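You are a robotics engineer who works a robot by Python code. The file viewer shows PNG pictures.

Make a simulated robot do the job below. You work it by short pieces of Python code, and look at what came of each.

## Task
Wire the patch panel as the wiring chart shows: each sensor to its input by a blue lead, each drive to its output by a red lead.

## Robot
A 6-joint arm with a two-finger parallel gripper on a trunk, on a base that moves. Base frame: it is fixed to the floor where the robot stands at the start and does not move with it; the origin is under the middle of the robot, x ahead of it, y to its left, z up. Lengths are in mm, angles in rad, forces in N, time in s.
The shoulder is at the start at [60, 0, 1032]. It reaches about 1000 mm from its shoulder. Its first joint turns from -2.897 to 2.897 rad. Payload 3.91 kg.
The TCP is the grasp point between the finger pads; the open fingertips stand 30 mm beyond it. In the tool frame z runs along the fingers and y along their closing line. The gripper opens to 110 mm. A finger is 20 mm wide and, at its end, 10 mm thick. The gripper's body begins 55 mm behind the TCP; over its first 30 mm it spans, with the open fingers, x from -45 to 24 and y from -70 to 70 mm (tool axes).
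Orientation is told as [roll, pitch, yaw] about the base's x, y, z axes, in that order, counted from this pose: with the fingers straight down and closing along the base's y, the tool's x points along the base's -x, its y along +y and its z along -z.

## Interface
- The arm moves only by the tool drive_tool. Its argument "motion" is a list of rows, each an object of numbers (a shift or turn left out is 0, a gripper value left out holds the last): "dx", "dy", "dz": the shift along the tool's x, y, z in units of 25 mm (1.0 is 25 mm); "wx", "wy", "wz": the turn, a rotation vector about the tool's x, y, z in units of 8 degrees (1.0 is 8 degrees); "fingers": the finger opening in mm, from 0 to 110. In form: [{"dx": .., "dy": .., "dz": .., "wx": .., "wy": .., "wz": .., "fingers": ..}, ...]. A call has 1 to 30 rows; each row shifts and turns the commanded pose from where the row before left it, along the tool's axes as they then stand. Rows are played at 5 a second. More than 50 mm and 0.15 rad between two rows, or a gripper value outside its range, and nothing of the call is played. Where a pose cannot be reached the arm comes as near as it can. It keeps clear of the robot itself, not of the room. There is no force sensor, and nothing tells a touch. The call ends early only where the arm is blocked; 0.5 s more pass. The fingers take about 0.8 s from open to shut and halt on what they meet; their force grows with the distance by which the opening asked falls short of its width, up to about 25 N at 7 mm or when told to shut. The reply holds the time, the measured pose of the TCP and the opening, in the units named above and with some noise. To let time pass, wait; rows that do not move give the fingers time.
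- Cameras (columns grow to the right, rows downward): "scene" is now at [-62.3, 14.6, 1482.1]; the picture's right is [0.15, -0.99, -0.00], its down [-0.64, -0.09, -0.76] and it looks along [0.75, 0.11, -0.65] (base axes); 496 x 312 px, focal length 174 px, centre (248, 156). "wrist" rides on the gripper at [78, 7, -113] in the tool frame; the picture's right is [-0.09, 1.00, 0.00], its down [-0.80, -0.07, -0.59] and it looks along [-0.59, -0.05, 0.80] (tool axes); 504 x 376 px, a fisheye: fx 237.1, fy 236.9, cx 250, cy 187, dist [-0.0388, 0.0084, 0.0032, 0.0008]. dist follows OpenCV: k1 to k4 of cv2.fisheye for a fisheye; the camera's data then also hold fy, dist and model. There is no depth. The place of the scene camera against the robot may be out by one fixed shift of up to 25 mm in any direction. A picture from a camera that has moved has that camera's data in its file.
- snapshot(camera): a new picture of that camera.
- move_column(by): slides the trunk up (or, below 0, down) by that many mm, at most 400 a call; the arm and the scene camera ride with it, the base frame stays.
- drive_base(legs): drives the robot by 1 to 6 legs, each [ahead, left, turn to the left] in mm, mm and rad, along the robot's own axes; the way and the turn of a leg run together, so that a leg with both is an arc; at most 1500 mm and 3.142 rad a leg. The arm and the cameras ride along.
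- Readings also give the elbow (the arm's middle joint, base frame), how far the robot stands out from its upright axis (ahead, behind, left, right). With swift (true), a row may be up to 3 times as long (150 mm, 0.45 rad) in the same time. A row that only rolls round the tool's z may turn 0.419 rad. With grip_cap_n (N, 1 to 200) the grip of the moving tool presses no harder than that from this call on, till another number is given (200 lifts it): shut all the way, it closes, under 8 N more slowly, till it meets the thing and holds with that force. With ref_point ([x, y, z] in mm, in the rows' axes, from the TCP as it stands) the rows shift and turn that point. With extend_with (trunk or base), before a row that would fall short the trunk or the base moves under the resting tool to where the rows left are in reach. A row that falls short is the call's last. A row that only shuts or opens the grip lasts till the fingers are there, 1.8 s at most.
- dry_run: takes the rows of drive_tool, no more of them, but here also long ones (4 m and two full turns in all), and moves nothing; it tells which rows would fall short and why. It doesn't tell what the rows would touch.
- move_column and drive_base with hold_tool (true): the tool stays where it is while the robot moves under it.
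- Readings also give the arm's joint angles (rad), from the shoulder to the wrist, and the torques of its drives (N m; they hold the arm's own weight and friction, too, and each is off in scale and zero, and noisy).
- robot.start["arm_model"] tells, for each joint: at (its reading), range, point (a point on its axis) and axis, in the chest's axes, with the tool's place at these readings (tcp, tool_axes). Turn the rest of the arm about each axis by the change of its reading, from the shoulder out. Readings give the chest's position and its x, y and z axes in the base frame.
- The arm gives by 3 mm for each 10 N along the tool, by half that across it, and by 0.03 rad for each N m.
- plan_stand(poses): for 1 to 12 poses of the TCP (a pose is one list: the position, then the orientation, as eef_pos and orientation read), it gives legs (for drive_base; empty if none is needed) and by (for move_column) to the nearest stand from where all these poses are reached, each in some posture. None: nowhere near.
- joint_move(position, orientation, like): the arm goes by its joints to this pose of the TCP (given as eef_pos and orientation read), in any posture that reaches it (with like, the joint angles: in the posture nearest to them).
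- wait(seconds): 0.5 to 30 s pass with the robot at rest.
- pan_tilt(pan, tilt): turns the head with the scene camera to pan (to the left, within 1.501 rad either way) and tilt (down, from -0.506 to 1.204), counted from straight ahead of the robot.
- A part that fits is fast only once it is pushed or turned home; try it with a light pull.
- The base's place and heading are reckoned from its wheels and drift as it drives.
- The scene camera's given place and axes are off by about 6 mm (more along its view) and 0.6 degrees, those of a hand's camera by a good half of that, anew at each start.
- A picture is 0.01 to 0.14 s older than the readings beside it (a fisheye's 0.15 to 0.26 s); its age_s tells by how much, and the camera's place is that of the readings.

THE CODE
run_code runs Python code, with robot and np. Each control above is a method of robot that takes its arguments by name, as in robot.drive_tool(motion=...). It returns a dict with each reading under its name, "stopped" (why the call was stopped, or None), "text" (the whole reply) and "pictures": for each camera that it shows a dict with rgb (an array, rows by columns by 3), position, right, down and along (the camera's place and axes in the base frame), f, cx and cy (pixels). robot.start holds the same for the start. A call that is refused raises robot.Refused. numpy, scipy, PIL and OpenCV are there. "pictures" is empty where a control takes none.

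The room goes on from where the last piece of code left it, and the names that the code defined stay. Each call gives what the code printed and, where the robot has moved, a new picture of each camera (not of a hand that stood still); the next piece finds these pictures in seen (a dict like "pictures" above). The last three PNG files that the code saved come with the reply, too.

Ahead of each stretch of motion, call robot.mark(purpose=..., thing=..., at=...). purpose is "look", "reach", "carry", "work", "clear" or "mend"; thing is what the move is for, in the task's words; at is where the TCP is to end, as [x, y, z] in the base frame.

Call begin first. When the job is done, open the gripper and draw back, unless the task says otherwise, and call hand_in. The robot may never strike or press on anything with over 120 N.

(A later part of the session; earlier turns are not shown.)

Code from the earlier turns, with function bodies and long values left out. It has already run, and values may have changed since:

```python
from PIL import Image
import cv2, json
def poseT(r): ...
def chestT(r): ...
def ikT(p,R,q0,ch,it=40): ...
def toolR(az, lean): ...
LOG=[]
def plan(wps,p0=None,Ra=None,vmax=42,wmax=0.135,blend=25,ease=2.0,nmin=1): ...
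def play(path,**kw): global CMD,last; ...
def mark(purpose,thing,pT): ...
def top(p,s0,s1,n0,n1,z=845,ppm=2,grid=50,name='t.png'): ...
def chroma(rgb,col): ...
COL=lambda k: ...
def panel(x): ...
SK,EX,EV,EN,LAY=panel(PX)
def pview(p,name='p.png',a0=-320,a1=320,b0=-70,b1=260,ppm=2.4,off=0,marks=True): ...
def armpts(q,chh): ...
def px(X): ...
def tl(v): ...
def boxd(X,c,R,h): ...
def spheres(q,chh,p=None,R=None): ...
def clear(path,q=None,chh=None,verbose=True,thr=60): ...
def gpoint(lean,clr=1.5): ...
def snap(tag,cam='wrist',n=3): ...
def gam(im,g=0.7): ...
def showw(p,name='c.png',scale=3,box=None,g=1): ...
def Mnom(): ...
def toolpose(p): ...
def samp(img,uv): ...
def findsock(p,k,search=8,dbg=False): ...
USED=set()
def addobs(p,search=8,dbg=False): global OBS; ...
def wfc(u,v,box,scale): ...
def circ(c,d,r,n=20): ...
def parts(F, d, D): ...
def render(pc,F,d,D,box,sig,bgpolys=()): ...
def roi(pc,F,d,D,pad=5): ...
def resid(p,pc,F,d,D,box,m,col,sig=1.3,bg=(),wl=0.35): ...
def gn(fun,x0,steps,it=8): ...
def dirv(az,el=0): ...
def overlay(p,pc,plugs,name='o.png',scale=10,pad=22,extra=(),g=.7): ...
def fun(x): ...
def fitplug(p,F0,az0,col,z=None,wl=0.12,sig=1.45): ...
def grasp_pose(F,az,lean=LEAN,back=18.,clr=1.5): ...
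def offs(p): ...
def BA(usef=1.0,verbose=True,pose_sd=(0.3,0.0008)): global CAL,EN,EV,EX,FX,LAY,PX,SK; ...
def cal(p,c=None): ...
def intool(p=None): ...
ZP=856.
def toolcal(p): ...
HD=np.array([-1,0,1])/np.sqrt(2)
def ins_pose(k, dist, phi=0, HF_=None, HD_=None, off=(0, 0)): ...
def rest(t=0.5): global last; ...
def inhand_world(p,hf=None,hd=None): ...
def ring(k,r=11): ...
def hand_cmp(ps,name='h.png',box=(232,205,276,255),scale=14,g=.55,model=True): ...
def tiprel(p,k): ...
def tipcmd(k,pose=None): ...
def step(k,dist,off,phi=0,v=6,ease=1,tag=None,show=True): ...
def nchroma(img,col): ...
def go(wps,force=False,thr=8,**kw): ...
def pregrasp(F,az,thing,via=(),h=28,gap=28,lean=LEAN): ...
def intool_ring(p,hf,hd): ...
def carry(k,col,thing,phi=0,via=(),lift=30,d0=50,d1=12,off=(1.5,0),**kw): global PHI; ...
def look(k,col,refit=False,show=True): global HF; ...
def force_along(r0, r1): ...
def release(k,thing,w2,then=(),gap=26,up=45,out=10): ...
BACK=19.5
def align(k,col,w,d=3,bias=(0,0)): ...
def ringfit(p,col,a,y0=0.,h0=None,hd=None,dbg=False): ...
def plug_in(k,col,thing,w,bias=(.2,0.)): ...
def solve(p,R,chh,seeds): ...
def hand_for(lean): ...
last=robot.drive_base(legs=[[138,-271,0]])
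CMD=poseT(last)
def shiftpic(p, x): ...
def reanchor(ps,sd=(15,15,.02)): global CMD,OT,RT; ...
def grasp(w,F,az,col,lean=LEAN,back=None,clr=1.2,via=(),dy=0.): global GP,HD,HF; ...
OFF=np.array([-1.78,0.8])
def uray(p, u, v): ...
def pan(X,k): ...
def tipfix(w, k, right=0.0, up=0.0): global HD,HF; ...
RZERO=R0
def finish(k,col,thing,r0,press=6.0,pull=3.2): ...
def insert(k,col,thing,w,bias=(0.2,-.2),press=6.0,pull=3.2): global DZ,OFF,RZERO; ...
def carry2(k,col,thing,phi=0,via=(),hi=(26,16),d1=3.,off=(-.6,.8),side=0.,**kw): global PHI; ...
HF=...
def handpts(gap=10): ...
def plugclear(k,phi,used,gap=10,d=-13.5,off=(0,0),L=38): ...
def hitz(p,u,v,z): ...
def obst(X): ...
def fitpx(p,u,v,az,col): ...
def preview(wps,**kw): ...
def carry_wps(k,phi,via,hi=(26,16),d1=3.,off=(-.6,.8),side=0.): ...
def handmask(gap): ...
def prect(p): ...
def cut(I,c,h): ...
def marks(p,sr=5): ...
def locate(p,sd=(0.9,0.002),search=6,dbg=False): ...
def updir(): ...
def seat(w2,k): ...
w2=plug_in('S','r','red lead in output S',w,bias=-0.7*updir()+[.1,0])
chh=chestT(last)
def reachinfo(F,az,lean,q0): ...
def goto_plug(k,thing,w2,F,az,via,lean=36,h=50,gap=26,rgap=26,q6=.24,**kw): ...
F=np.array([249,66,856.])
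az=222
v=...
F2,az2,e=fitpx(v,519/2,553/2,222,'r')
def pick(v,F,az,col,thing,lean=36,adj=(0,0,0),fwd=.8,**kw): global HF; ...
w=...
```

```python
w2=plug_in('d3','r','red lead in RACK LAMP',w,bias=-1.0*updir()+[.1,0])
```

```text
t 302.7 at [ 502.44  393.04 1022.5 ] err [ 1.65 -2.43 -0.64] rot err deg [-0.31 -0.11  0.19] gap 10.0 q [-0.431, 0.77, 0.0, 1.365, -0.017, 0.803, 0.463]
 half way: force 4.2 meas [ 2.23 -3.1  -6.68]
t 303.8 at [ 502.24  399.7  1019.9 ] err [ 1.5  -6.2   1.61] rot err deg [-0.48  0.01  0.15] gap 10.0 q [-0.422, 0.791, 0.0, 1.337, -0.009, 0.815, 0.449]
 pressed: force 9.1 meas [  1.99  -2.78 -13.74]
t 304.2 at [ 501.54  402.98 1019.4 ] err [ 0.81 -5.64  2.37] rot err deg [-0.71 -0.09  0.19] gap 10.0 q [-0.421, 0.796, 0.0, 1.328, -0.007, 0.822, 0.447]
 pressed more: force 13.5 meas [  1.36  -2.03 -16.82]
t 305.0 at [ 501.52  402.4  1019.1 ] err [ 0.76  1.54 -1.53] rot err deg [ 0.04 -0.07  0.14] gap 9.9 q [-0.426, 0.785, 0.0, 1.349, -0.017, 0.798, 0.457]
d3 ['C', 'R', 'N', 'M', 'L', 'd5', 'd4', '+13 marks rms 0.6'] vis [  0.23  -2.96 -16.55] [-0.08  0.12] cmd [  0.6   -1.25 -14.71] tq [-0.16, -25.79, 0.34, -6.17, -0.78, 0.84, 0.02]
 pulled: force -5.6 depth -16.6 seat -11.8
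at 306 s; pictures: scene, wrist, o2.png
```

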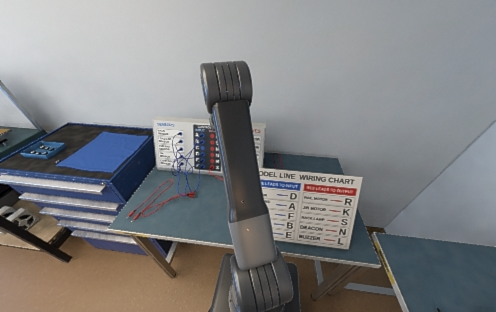

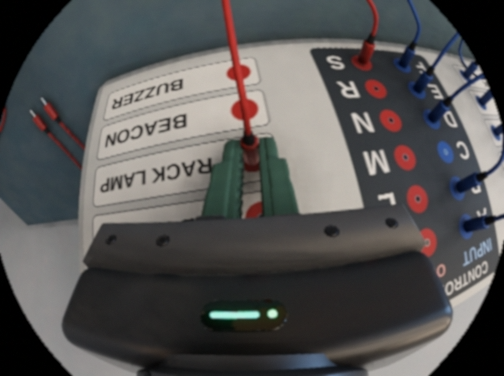

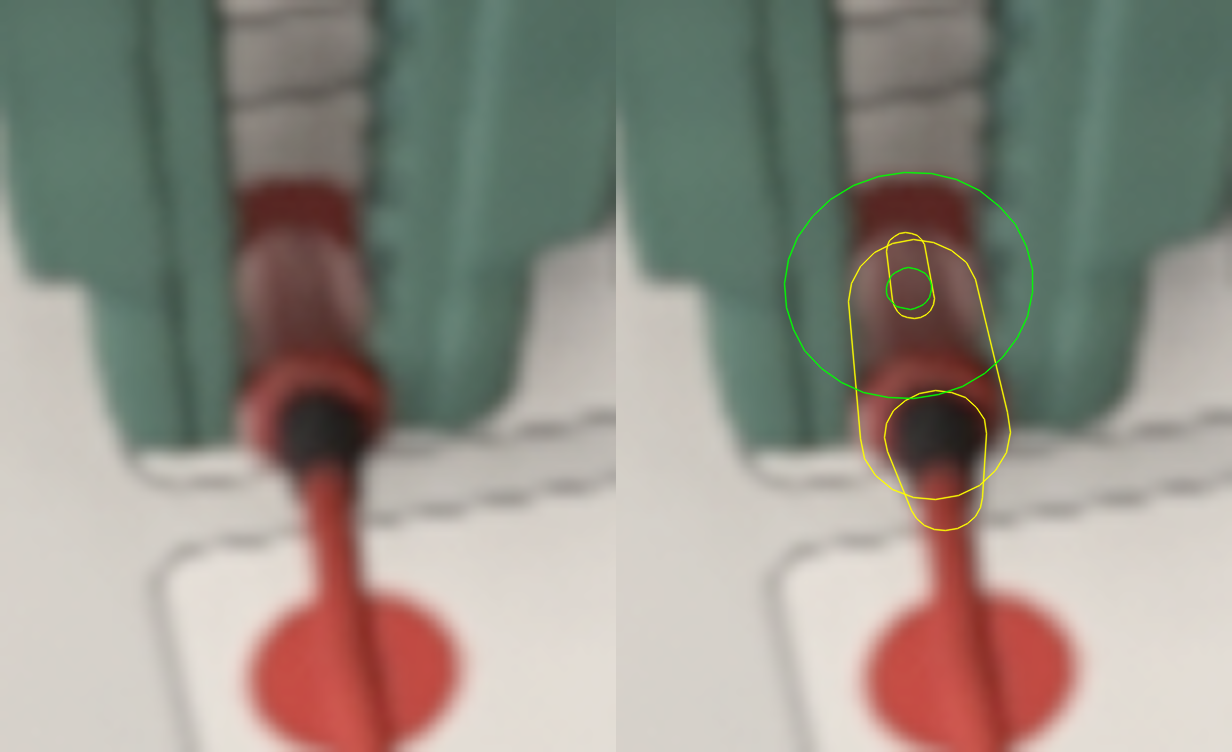

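```python
mark('work','press home: red lead in RACK LAMP',ins_pose('d3',-12.5,PHI)[0])
OFF=OFF+np.array([.3,-.6])
play(plan([ins_pose('d3',-25.8,PHI,off=OFF)],vmax=6,ease=1));print(force_along(RZERO,last),tipcmd('d3',poseT(last)))
w3=look('d3','r');print(seat(w3,'d3'))
```

```text
t 306.4 at [ 501.53  403.2  1019.5 ] err [ 0.5  -7.46  4.08] rot err deg [-1.   -0.14  0.23] gap 9.9 q [-0.419, 0.801, 0.0, 1.318, -0.005, 0.831, 0.443]
18.290709019134194 [  1.35  -2.08 -16.84]
d3 ['C', 'R', 'N', 'M', 'L', 'K', 'd5', 'd4', '+13 marks rms 0.5'] vis [  0.18  -3.04 -16.64] [-0.15 -0.85] cmd [  0.9   -1.85 -25.8 ] tq [4.41, -20.89, 0.43, -12.58, -2.31, -3.31, -0.12]
-11.698649324879979
at 306 s; pictures: scene, wrist, o2.png
```

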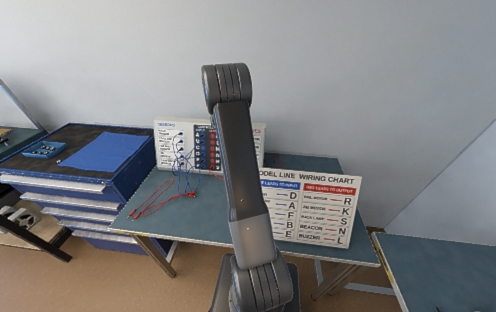

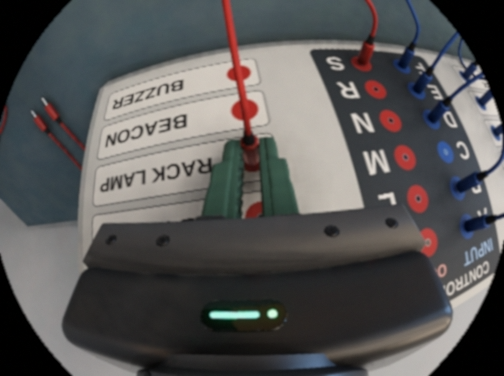

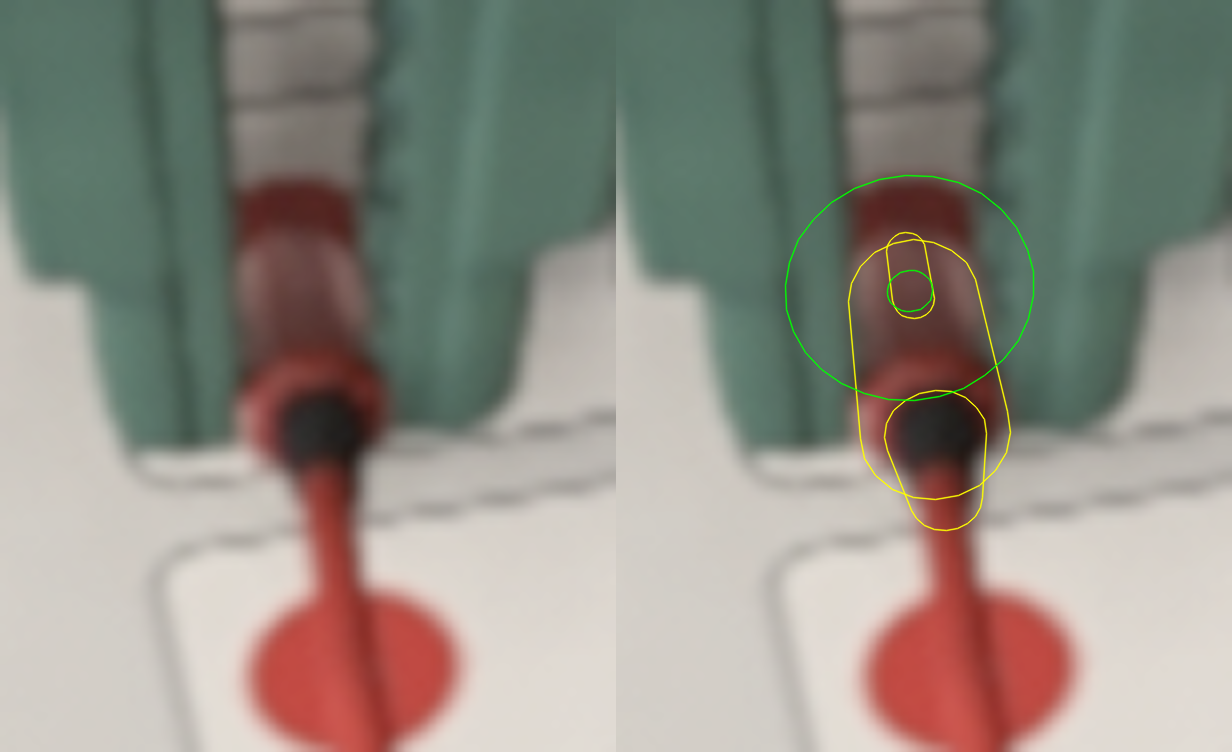

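```python
vs=[p for p in LOG if p['tag']=='view']
a=top(cal(vs[-1]),40,340,20,260,z=852,ppm=4,grid=20,name='a.png')
b=top(cal(vs[-2]),40,340,20,260,z=852,ppm=4,grid=20,name='b.png')
print([ (p['position'].round()) for p in vs[-2:]])
```

```text
[array([389.,   0., 982.]), array([375., 167., 979.])]
at 306 s; pictures: a.png, b.png
```

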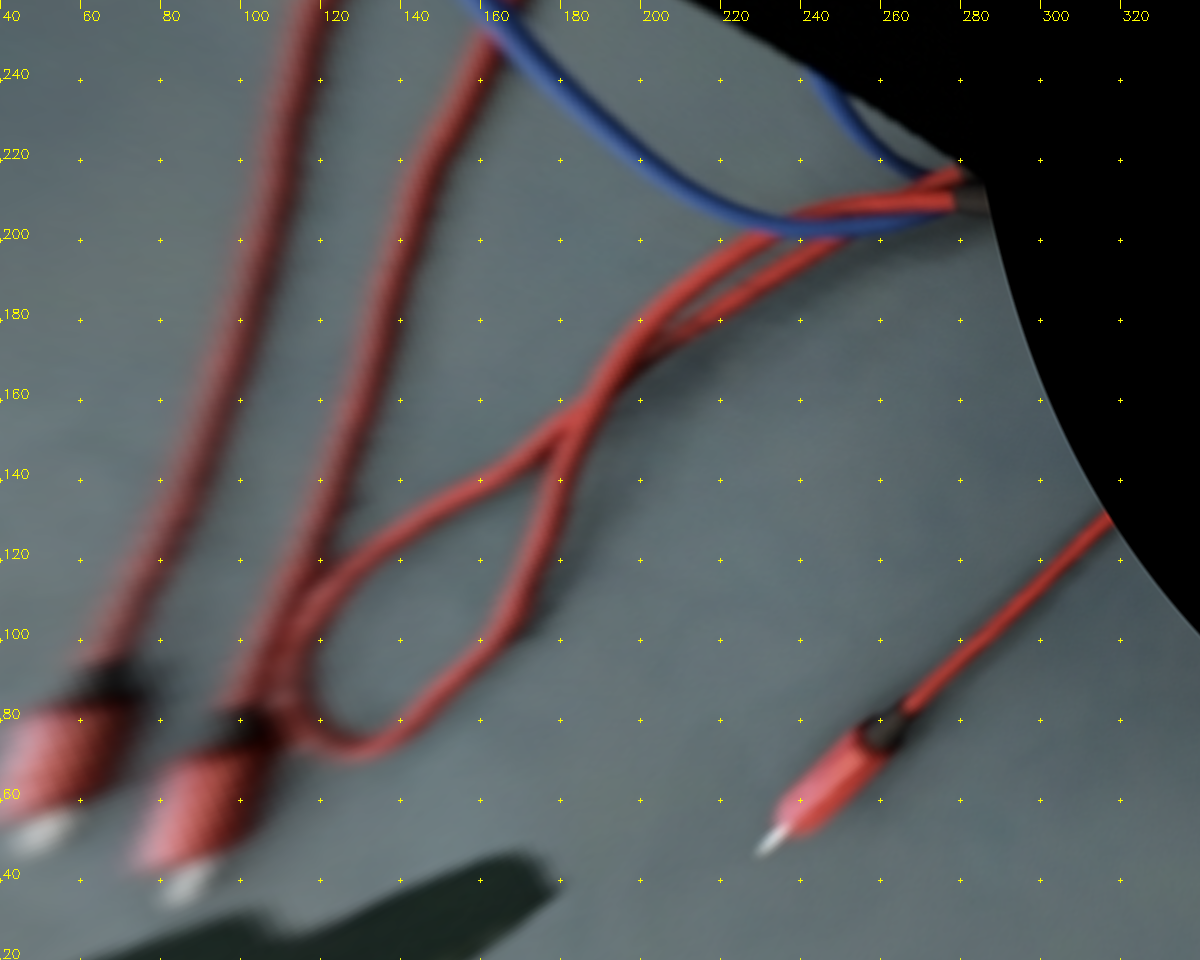

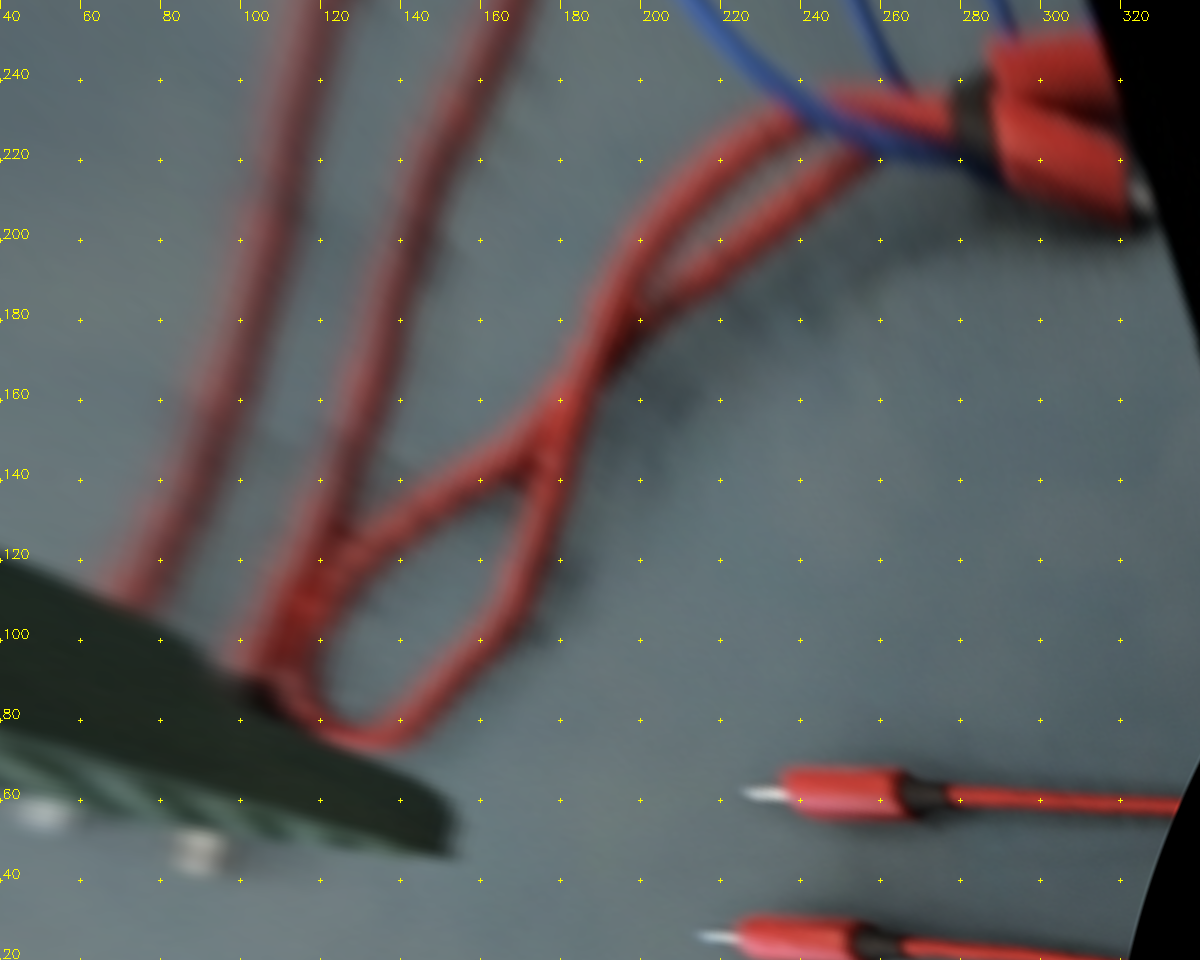

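```python
def release(k,thing,w2,then=(),gap=26,up=45,out=10,unload=False,nxt=None):
    USED.add(k)
    p1,R1=ins_pose(k,w2['vis'][2]+DZ,PHI,off=OFF)
    pb=p1-up*R1[:,2]+out*EN
    mark('clear',thing,pb)
    path=([(p1,R1,None)] if unload else [])+[(p1,R1,gap)]+plan([(pb,R1,None,28)]+list(then),p0=p1,Ra=R1)
    qs,wst,b=clear(path,verbose=False);print('rows',len(path),'ik',round(wst,4),{k:v for k,v in b.items() if v[0]<45})
    if any(v[0]<8 for v in b.values()) or wst>2e-3: raise RuntimeError('path not clear')
    if then: mark('clear',thing,then[-1][0])
    play(path);rest();w=snap('view');w['psd']=(0.6,0.0012);locate(w);return w
G=np.array([172,112,880.]);RG=toolR(72,0)
then=[(np.array([460,230,1100.]),toolR(88,12),24),(np.array([260,110,1040.]),toolR(76,4),24),(G+[0,0,50],RG,24,24)]
p1,R1=ins_pose('d3',w2['vis'][2]+DZ,PHI,off=OFF)
qs,wst,b=preview([(p1-45*R1[:,2]+10*EN,R1,None,28)]+then+[(G,RG)],p0=p1,Ra=R1)
v=release('d3','red lead in RACK LAMP',w2,then=then,unload=True)
showw(v,'a.png',2);top(cal(v),100,240,50,190,z=852,ppm=6,grid=10);
```

```text
rows 21 ik 0.0 maxdq [0.09 0.07 0.   0.1  0.04 0.04 0.12] q6min 0.8 q7 0.45 1.48 {'panel': (29, 'body', 0)}
rows 22 ik 0.0002 {'panel': (24, 'body', 1)}
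t 312.1 at [173.86 110.35 929.6 ] err [ 1.86 -1.65 -0.4 ] rot err deg [ 0.22 -0.07  0.3 ] gap 24.3 q [-1.194, 0.955, 0.0, 1.314, -0.003, 0.869, 1.487]
at 313 s; pictures: scene, wrist, a.png, t.png
```

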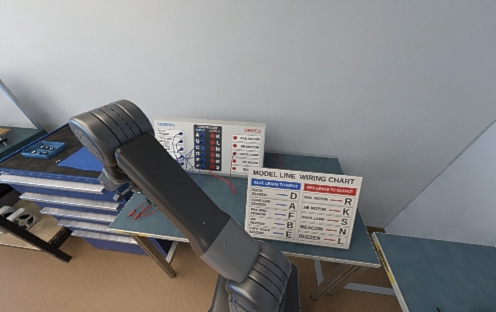

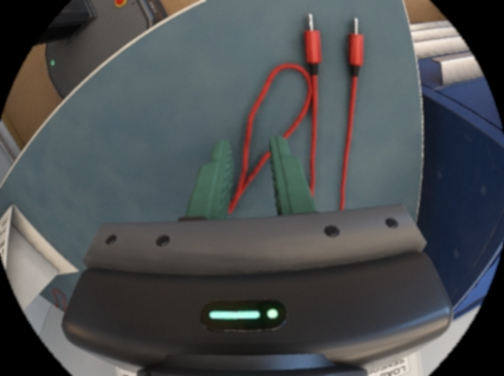

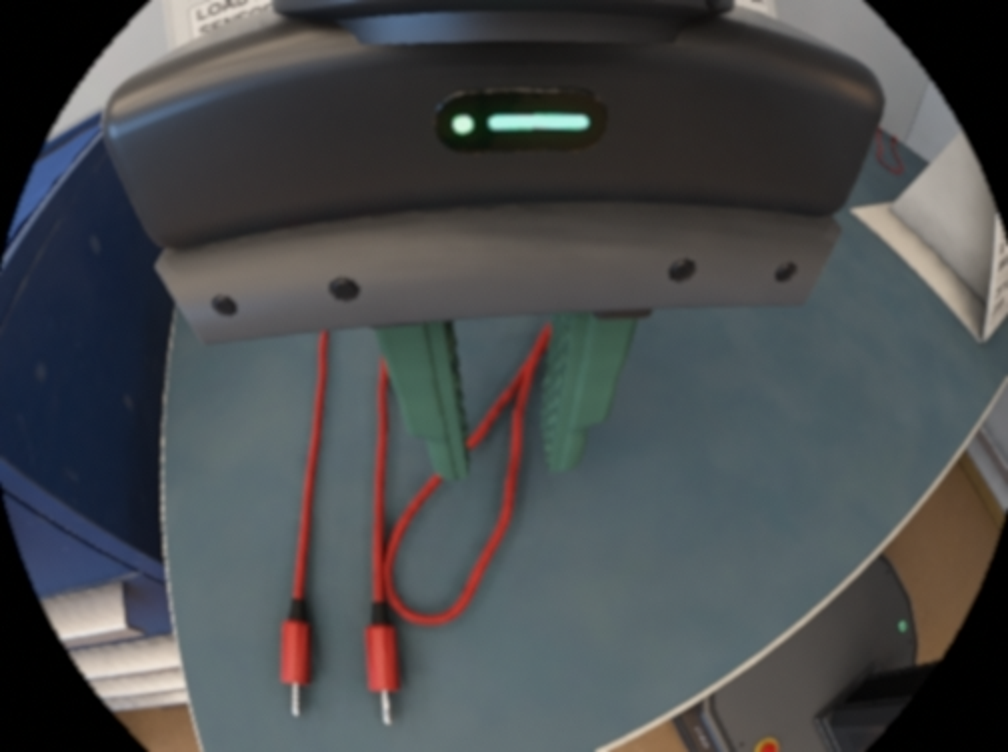

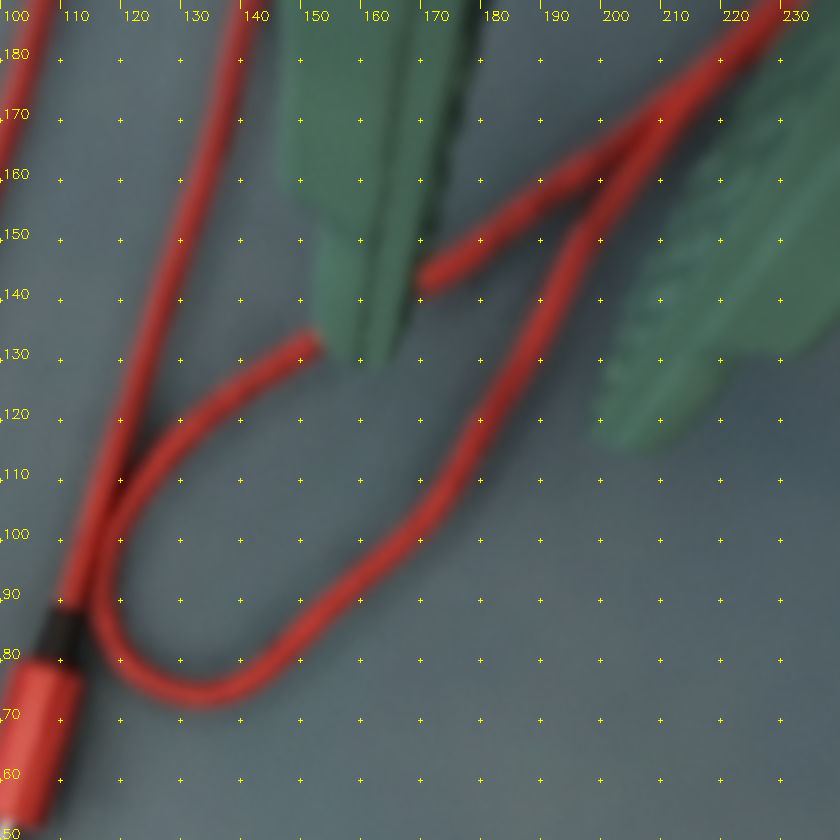

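```python
R1F=fitpx(v,296/2,652/2,255,'r');R1G=fitpx(v,383/2,657/2,255,'r');print(R1F,R1G)
t,R=toolcal(v);err=t-v['cmd'][0];print(err)
G=np.array([177,113,881.]);RG=toolR(62,0)
mark('mend','red lead caught in a blue loop: grip its strand',G)
play(plan([(G-err+[0,0,12],RG,22),(G-err,RG,22)],vmax=14,ease=1)+[(G-err,RG,0)]);rest()
print(last['finger_gap'])
if 0.8<last['finger_gap']<5:
    mark('mend','red lead: draw it out of the blue loop',np.array([215,85,1130.]))
    go([(np.array([170,98,935.]),RG,None,16),(np.array([175,75,1020.]),toolR(66,0),None,18),(np.array([205,75,1130.]),toolR(75,0),None,22)]);rest()
    w=snap('lift');showw(w,'a.png',2)
    sc=snap('sc','scene',6);im=gam(np.clip(sc['frgb'],0,255),.8)[90:240,100:300]
    Image.fromarray(cv2.resize(im,None,fx=6,fy=6,interpolation=cv2.INTER_CUBIC)).save('b.png')
```

```text
(array([ 66.94,  64.04, 856.  ]), np.float64(250.8272657515849), np.float64(5.0848892447875365)) (array([101.52,  52.85, 856.  ]), np.float64(251.70256429340083), np.float64(14.455721487879577))
[ 3.28 -1.07 -1.66]
t 314.6 at [175.4  111.68 882.  ] err [ 1.68 -2.39 -0.66] rot err deg [-0.18 -0.1   0.15] gap 2.9 q [-1.189, 1.037, 0.0, 1.309, 0.0, 0.798, 1.66]
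2.9
rows 16 ik 0.0001 maxdq 0.04 {}
t 318.8 at [ 207.67   75.46 1129.7 ] err [ 2.67  0.46 -0.3 ] rot err deg [ 0.08 -0.38  0.33] gap 2.9 q [-1.232, 0.592, 0.0, 1.311, -0.003, 1.243, 1.473]
at 320 s; pictures: scene, wrist, a.png, b.png
```

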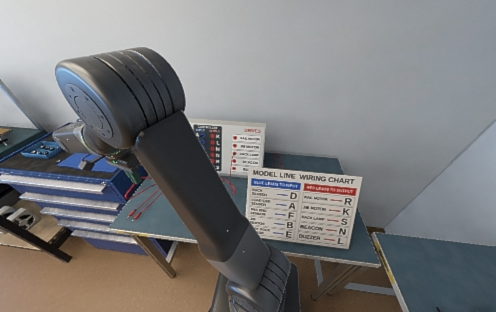

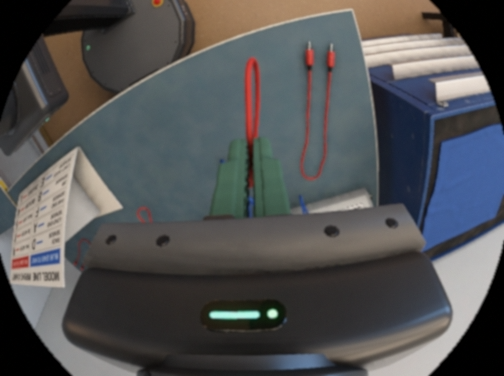

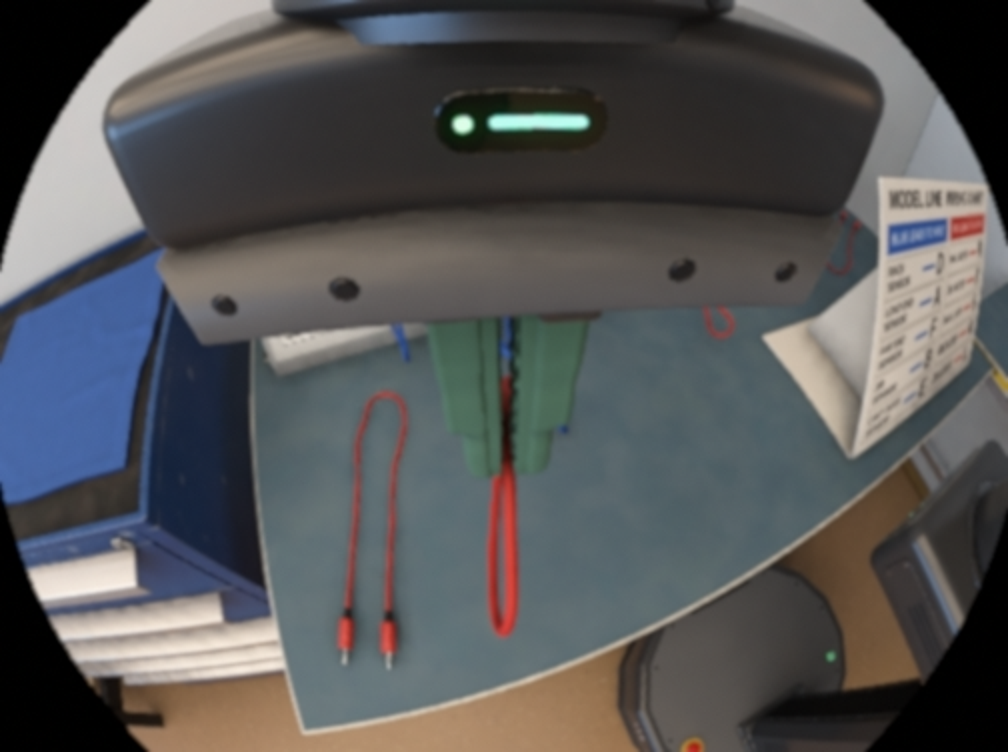

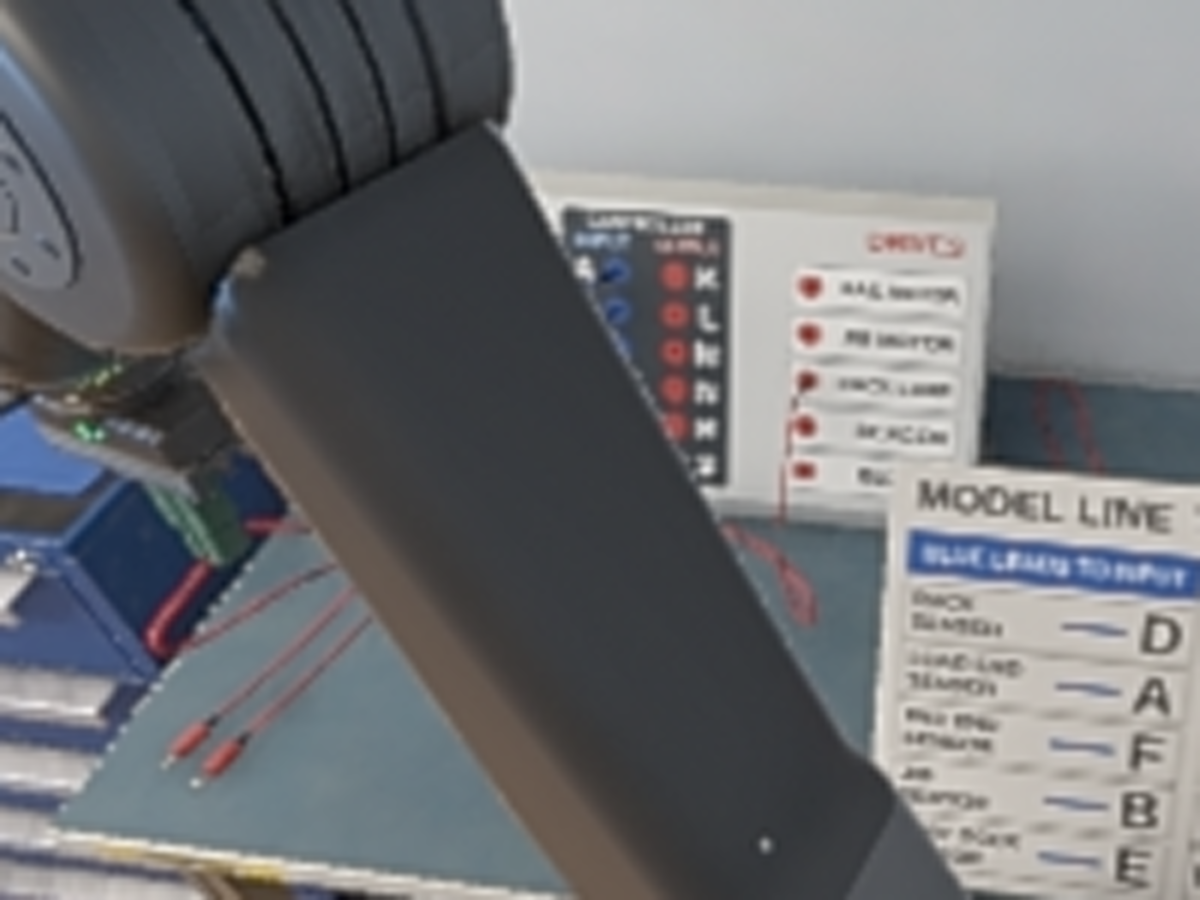

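```python
mark('mend','red lead: draw it out of the blue loop',np.array([235,70,1150.]))
go([(np.array([235,70,1150.]),toolR(100,26),None,22)]);rest()
w=snap('lift');w['psd']=(.6,.0012);print(locate(w));showw(w,'a.png',2.5)
```

```text
rows 7 ik 0.0 maxdq 0.11 {}
t 321.4 at [ 235.03   68.28 1150.2 ] err [ 0.03 -1.72  0.2 ] rot err deg [-0.23 -0.25  0.27] gap 2.9 q [-1.375, 0.438, 0.0, 1.637, -0.518, 0.955, 1.459]
{'C': [-0.1, -1.2], 'R': [-0.3, -1.1], 'N': [-0.4, -1.1], 'M': [-0.3, -1.1], 'L': [-0.3, -1.1], 'd5': [-0.1, -1.1], 'd4': [-0.4, -1.1], 'd2': [0.0, -1.0], '+12 marks rms 1.0': 0}
at 322 s; pictures: scene, wrist, a.png
```

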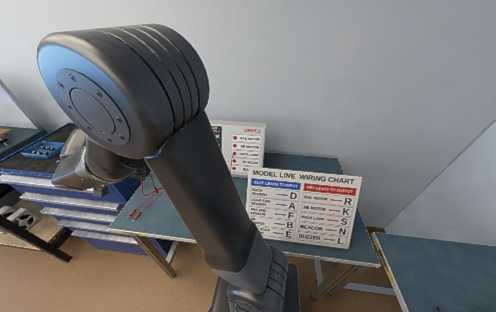

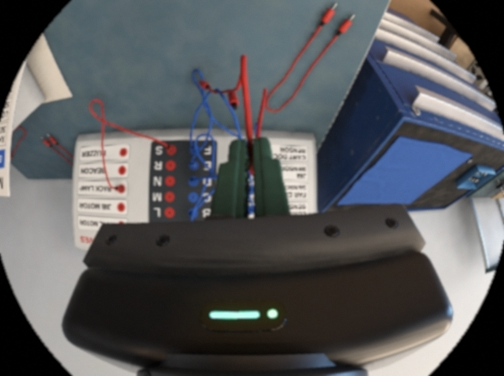

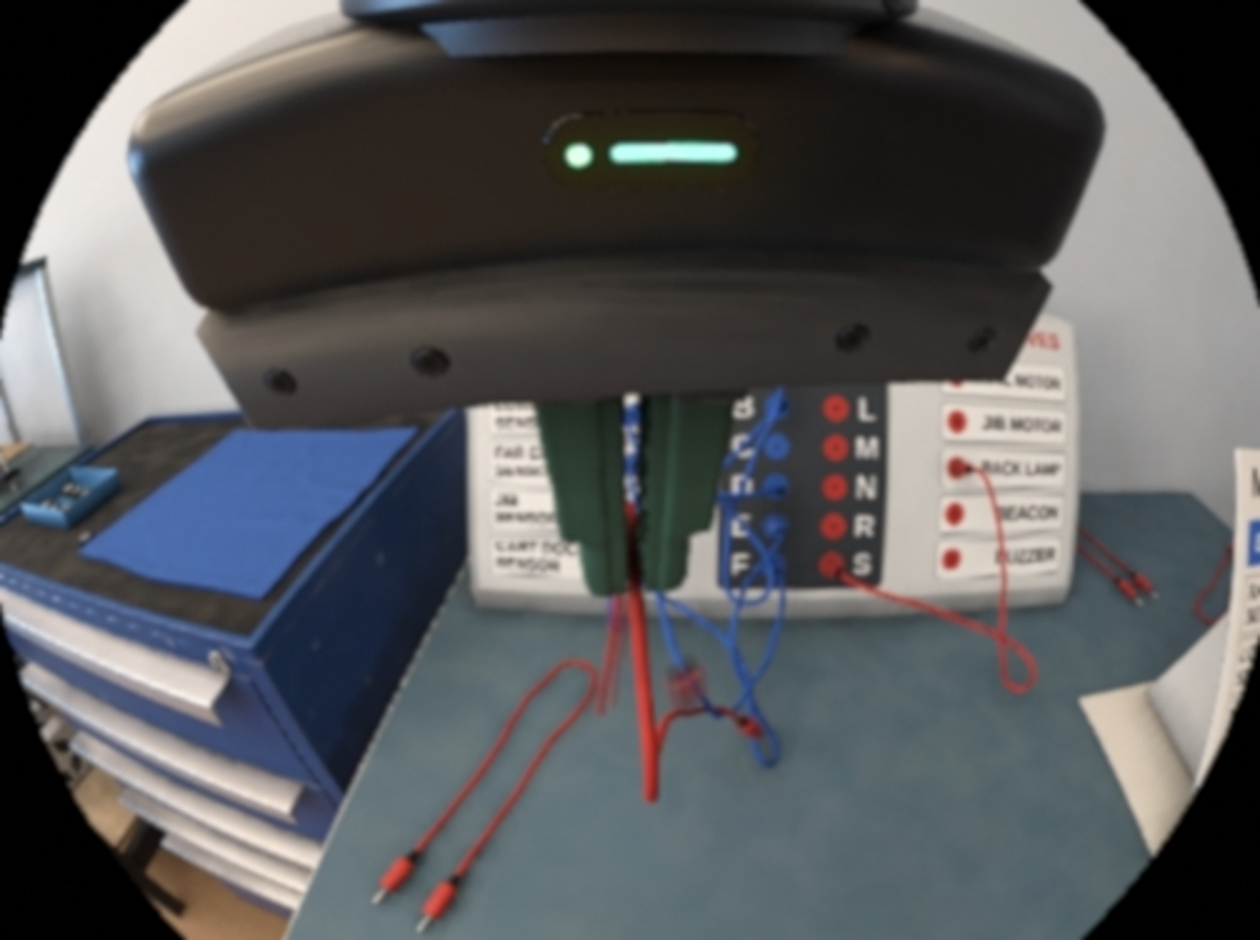

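```python
mark('mend','red lead: draw it out of the blue loop',np.array([225,60,1305.]))
go([(np.array([220,50,1230.]),toolR(97,22),None,16),(np.array([225,60,1305.]),toolR(95,18),None,16)]);rest()
w=snap('lift',n=1);w['psd']=(.6,.0012);print(locate(w));showw(w,'a.png',2.5)
```

```text
rows 12 ik 0.0001 maxdq 0.05 {}
t 325.7 at [ 224.1    58.55 1306.  ] err [-0.9  -1.45  1.  ] rot err deg [-0.12 -0.01  0.33] gap 2.9 q [-1.363, 0.367, 0.0, 1.21, -0.297, 1.47, 1.271]
{'C': [-0.9, 1.5], 'R': [-0.4, 0.8], 'N': [-0.4, 1.3], 'M': [-0.2, 1.3], 'L': [-0.3, 1.3], 'K': [-0.4, 1.0], 'd5': [-0.0, 1.5], 'd4': [0.0, 1.4], 'd2': [-0.1, 1.0], 'd1': [-0.1, 0.9], '+10 marks rms 0.6': 0}
at 326 s; pictures: scene, wrist, a.png
```

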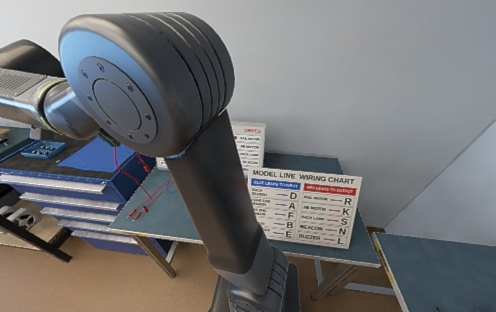

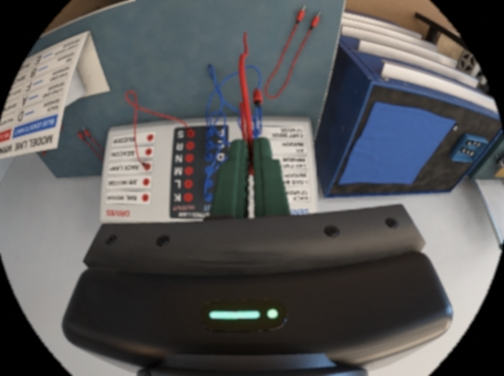

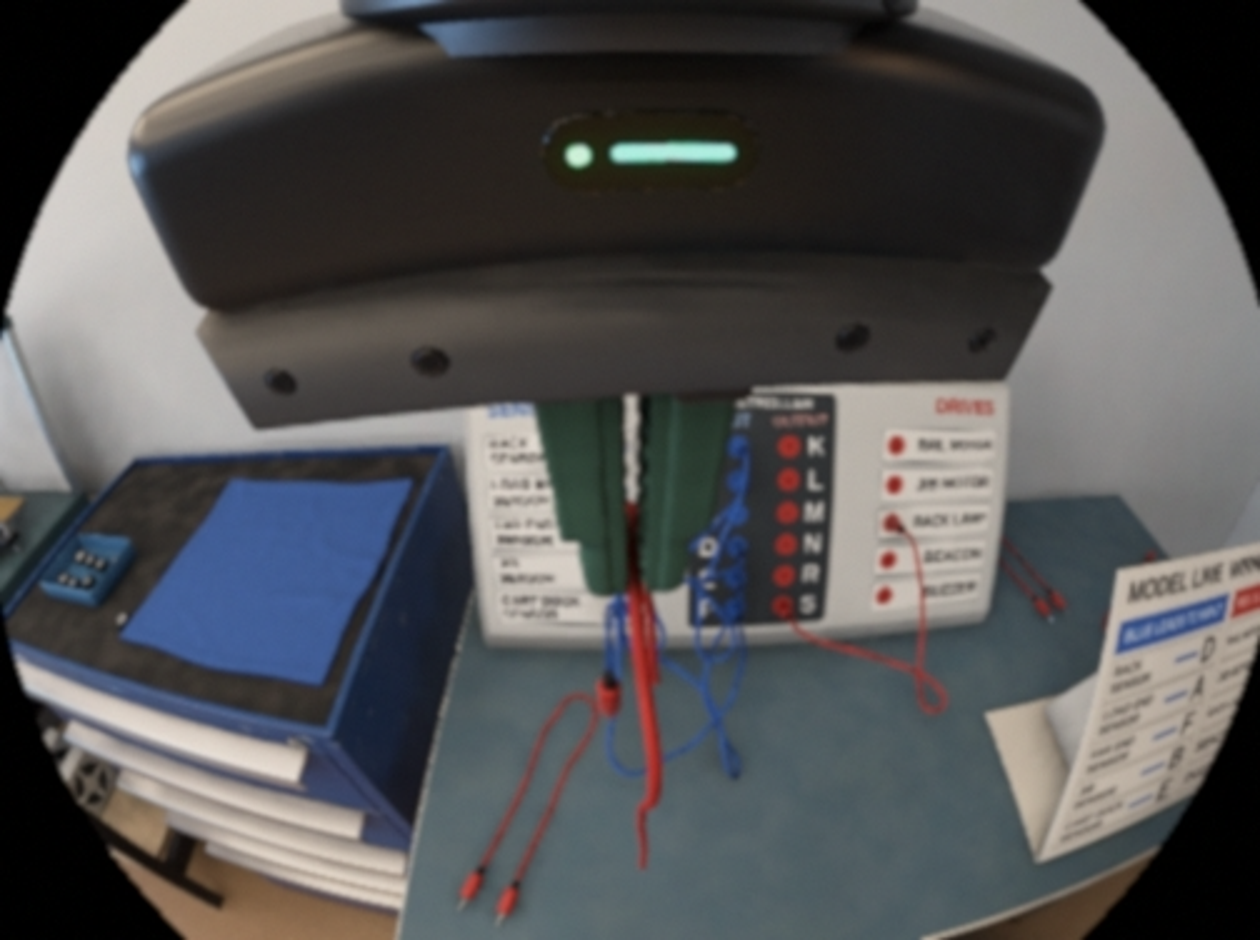

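```python
ims=[]
for i in range(2):
    w=snap('lift',n=1);sc=snap('sc','scene',1)
    a=cv2.resize(gam(w['rgb'][::-1,::-1],.8)[216:366,200:320],None,fx=5,fy=5,interpolation=cv2.INTER_CUBIC)
    b=cv2.resize(gam(sc['rgb'],.8)[130:223,95:195],None,fx=750/93,fy=750/93,interpolation=cv2.INTER_CUBIC)[:750]
    ims.append(np.concatenate([a,b],1))
Image.fromarray(np.concatenate(ims,0)).save('a.png')
```

```text
at 329 s; pictures: a.png
```

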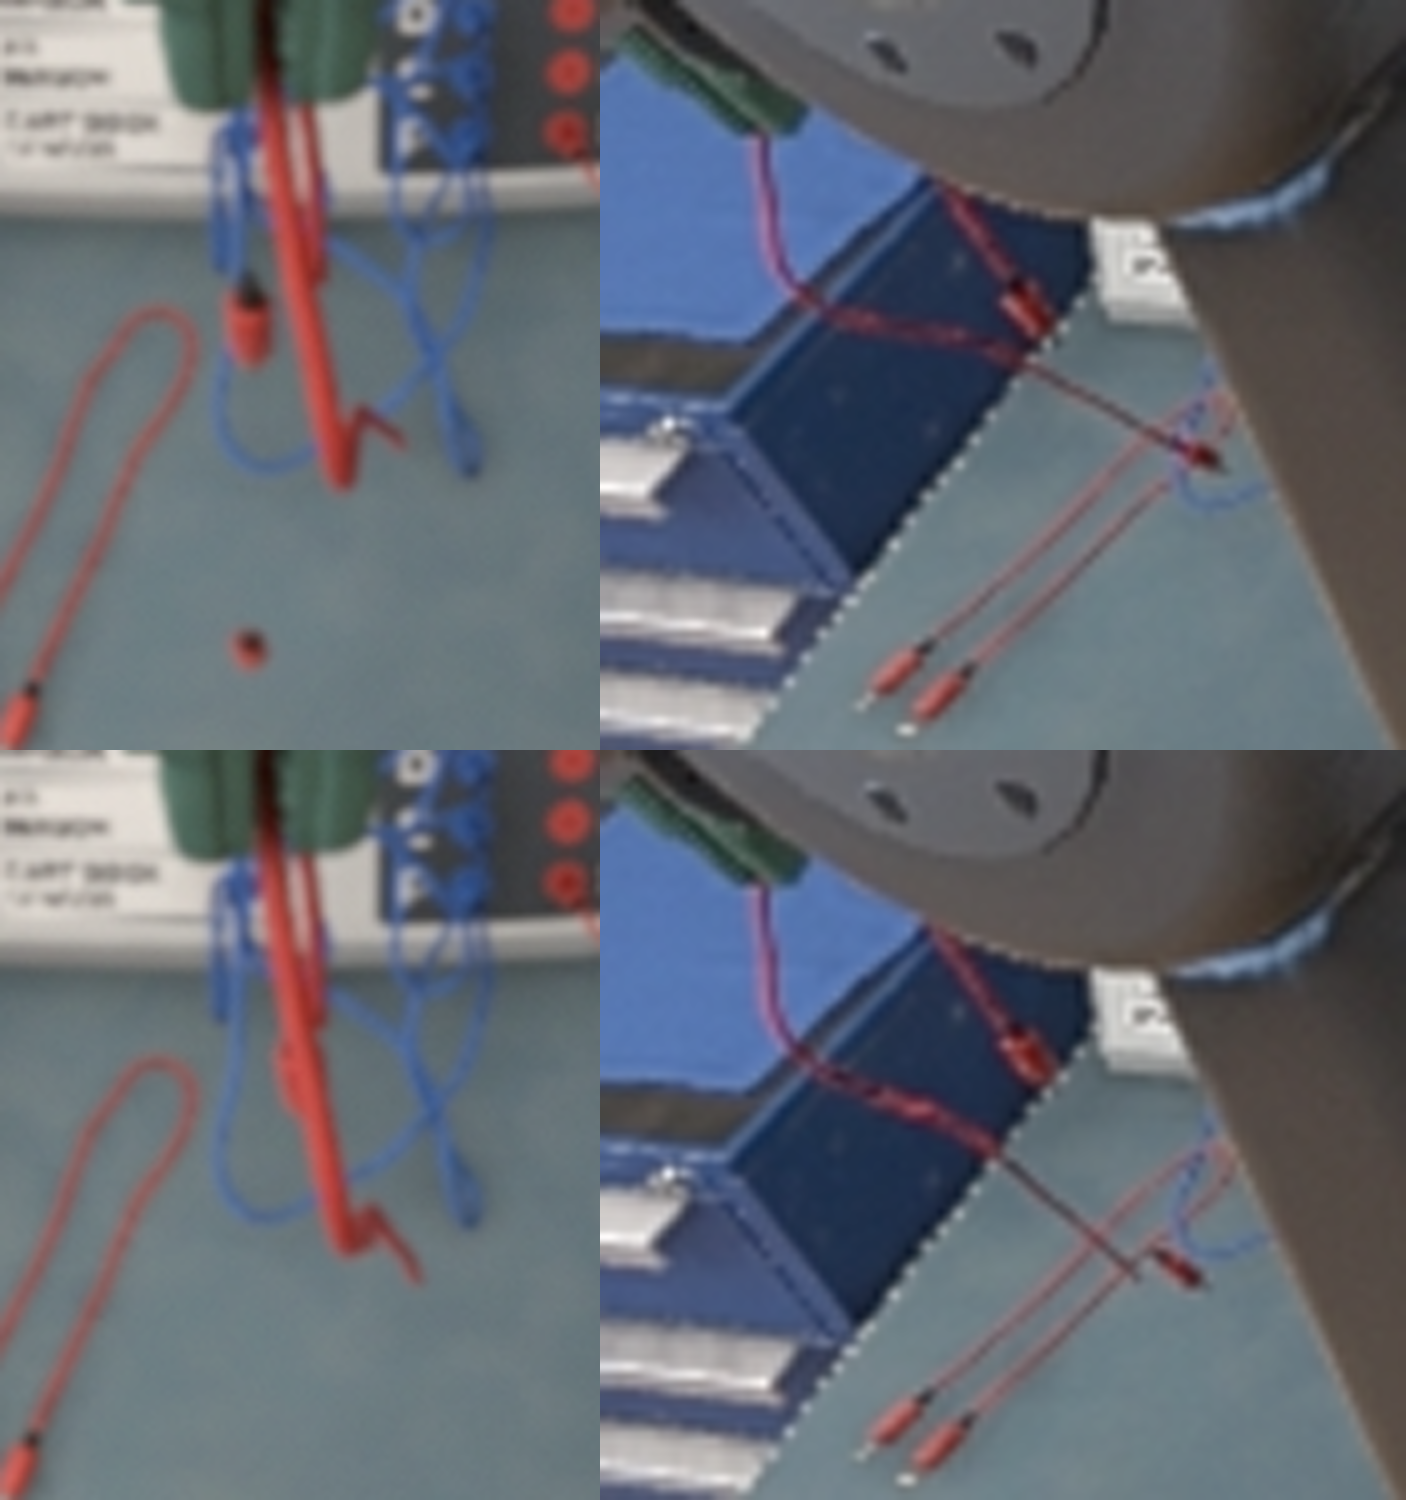

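```python
E_=np.array([192,104,886.])
mark('mend','red lead: lay it down with its plugs apart',E_)
wps=[(np.array([525,108,1305.]),toolR(92,8),None,22),(np.array([515,108,1245.]),toolR(92,6),None,14),(np.array([450,106,1165.]),toolR(92,4),None,22),(np.array([335,104,1050.]),toolR(90,0),None,24),(np.array([215,104,925.]),toolR(90,0),None,24),(E_,toolR(90,0),None,14)]
go(wps,ease=3.)
mark('clear','red lead',np.array([230,115,1010.]))
path=[(E_,toolR(90,0),26)]*2+plan([(E_+[0,0,45],toolR(88,0),None,22),(np.array([245,115,1010.]),toolR(30,24),None,30)],p0=E_,Ra=toolR(90,0))
qs,wst,b=clear(path);play(path);rest()
v=snap('view');v['psd']=(.6,.0012);locate(v);showw(v,'a.png',2);top(cal(v),140,620,0,300,z=853,ppm=2.5);
```

```text
rows 44 ik 0.0002 maxdq 0.06 {}
t 339.0 at [193.73 101.58 886.2 ] err [ 1.73 -2.42  0.2 ] rot err deg [ 0.   -0.06  0.23] gap 2.9 q [-1.192, 1.0, 0.0, 1.386, 0.002, 0.754, 1.169]
rows 15 ik err 0.0001 max dq [0.01 0.03 0.   0.02 0.06 0.06 0.16] 
 qmin [-1.25  0.83  0.    1.38 -0.34  0.76  1.17] 
 qmax [-1.19  1.    0.    1.44  0.    1.21  2.44] 
 qend [-1.25  0.83  0.    1.4  -0.34  1.21  2.44]
 clear {}
t 342.9 at [ 246.09  113.79 1011.1 ] err [ 1.09 -1.21  1.1 ] rot err deg [ 0.21 -0.15  0.06] gap 25.9 q [-1.251, 0.827, 0.0, 1.403, -0.339, 1.213, 2.449]
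at 343 s; pictures: scene, wrist, a.png, t.png
```

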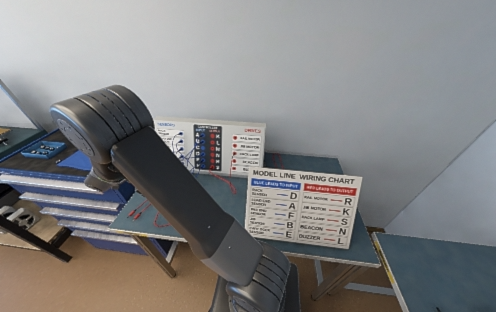

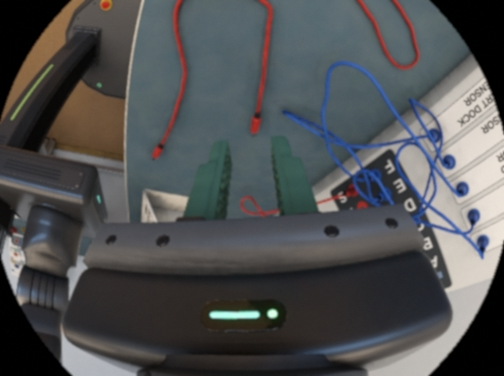

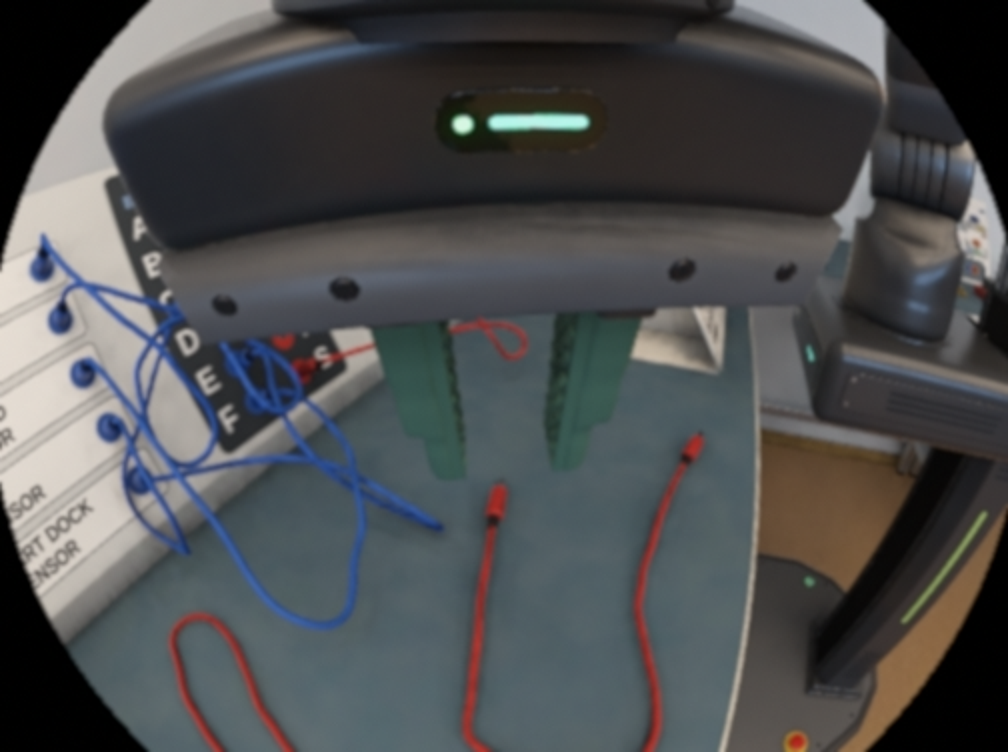

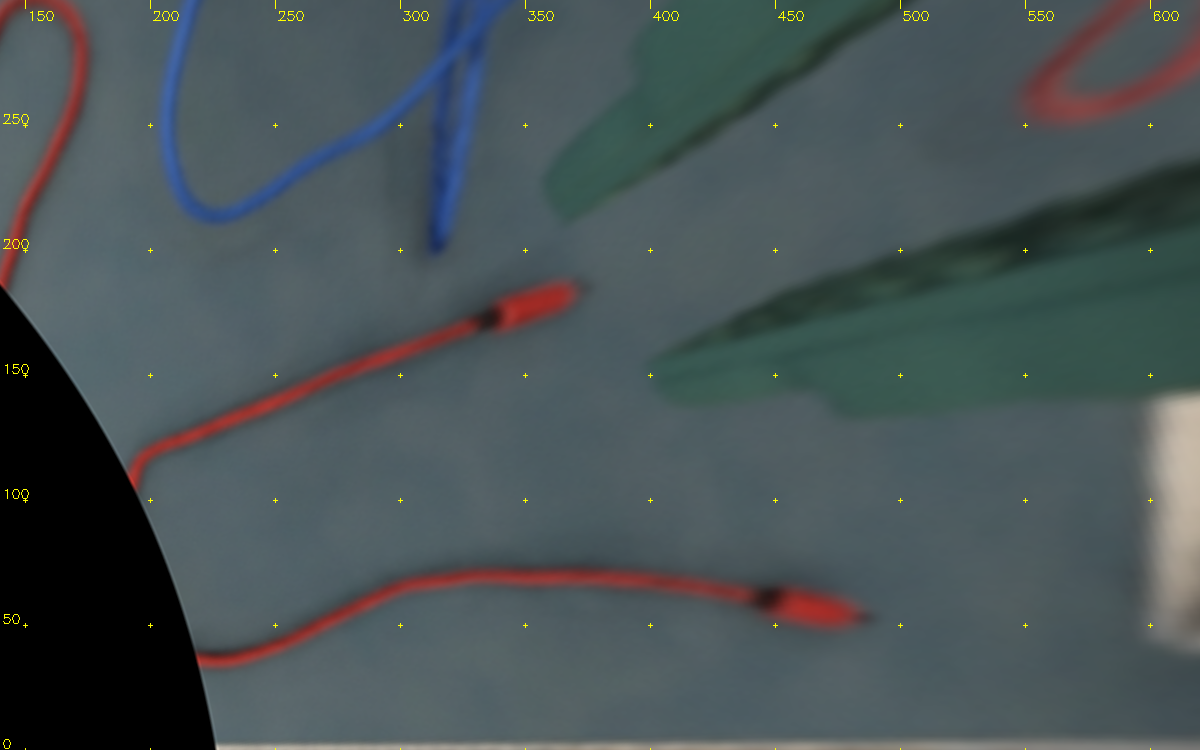

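```python
F,az,e=fitplug(v,(366,182),20,'r');print(F,az,e)
FT,azT,e=fitplug(v,(478,55),-9,'r');print(FT,azT,e)
w=pregrasp(F,az,'second red lead (nearer plug)',via=[(np.array([320,160,965.]),toolR(22,33),26)],gap=26,lean=36)
F2,az2,e=fitplug(w,F,az,'r');print(F2,az2,e)
overlay(w,cal(w),[(F2,dirv(az2))],'o.png',6,30)
```

```text
[359.85 179.56 856.  ] 18.77187940371665 3.8149535773760963
[468.11  54.78 856.  ] -11.472429633516194 4.892180382751371
rows 6 ik 0.0 maxdq 0.06 {}
t 345.1 at [334.08 167.24 910.  ] err [ 3.21 -2.47  0.65] rot err deg [ 0.06 -0.02  0.16] gap 25.9 q [-1.114, 1.028, 0.0, 1.485, -0.483, 1.143, 2.66]
[360.24 178.97 856.  ] 18.381619508285183 5.691663327359174
at 346 s; pictures: scene, wrist, o.png
```

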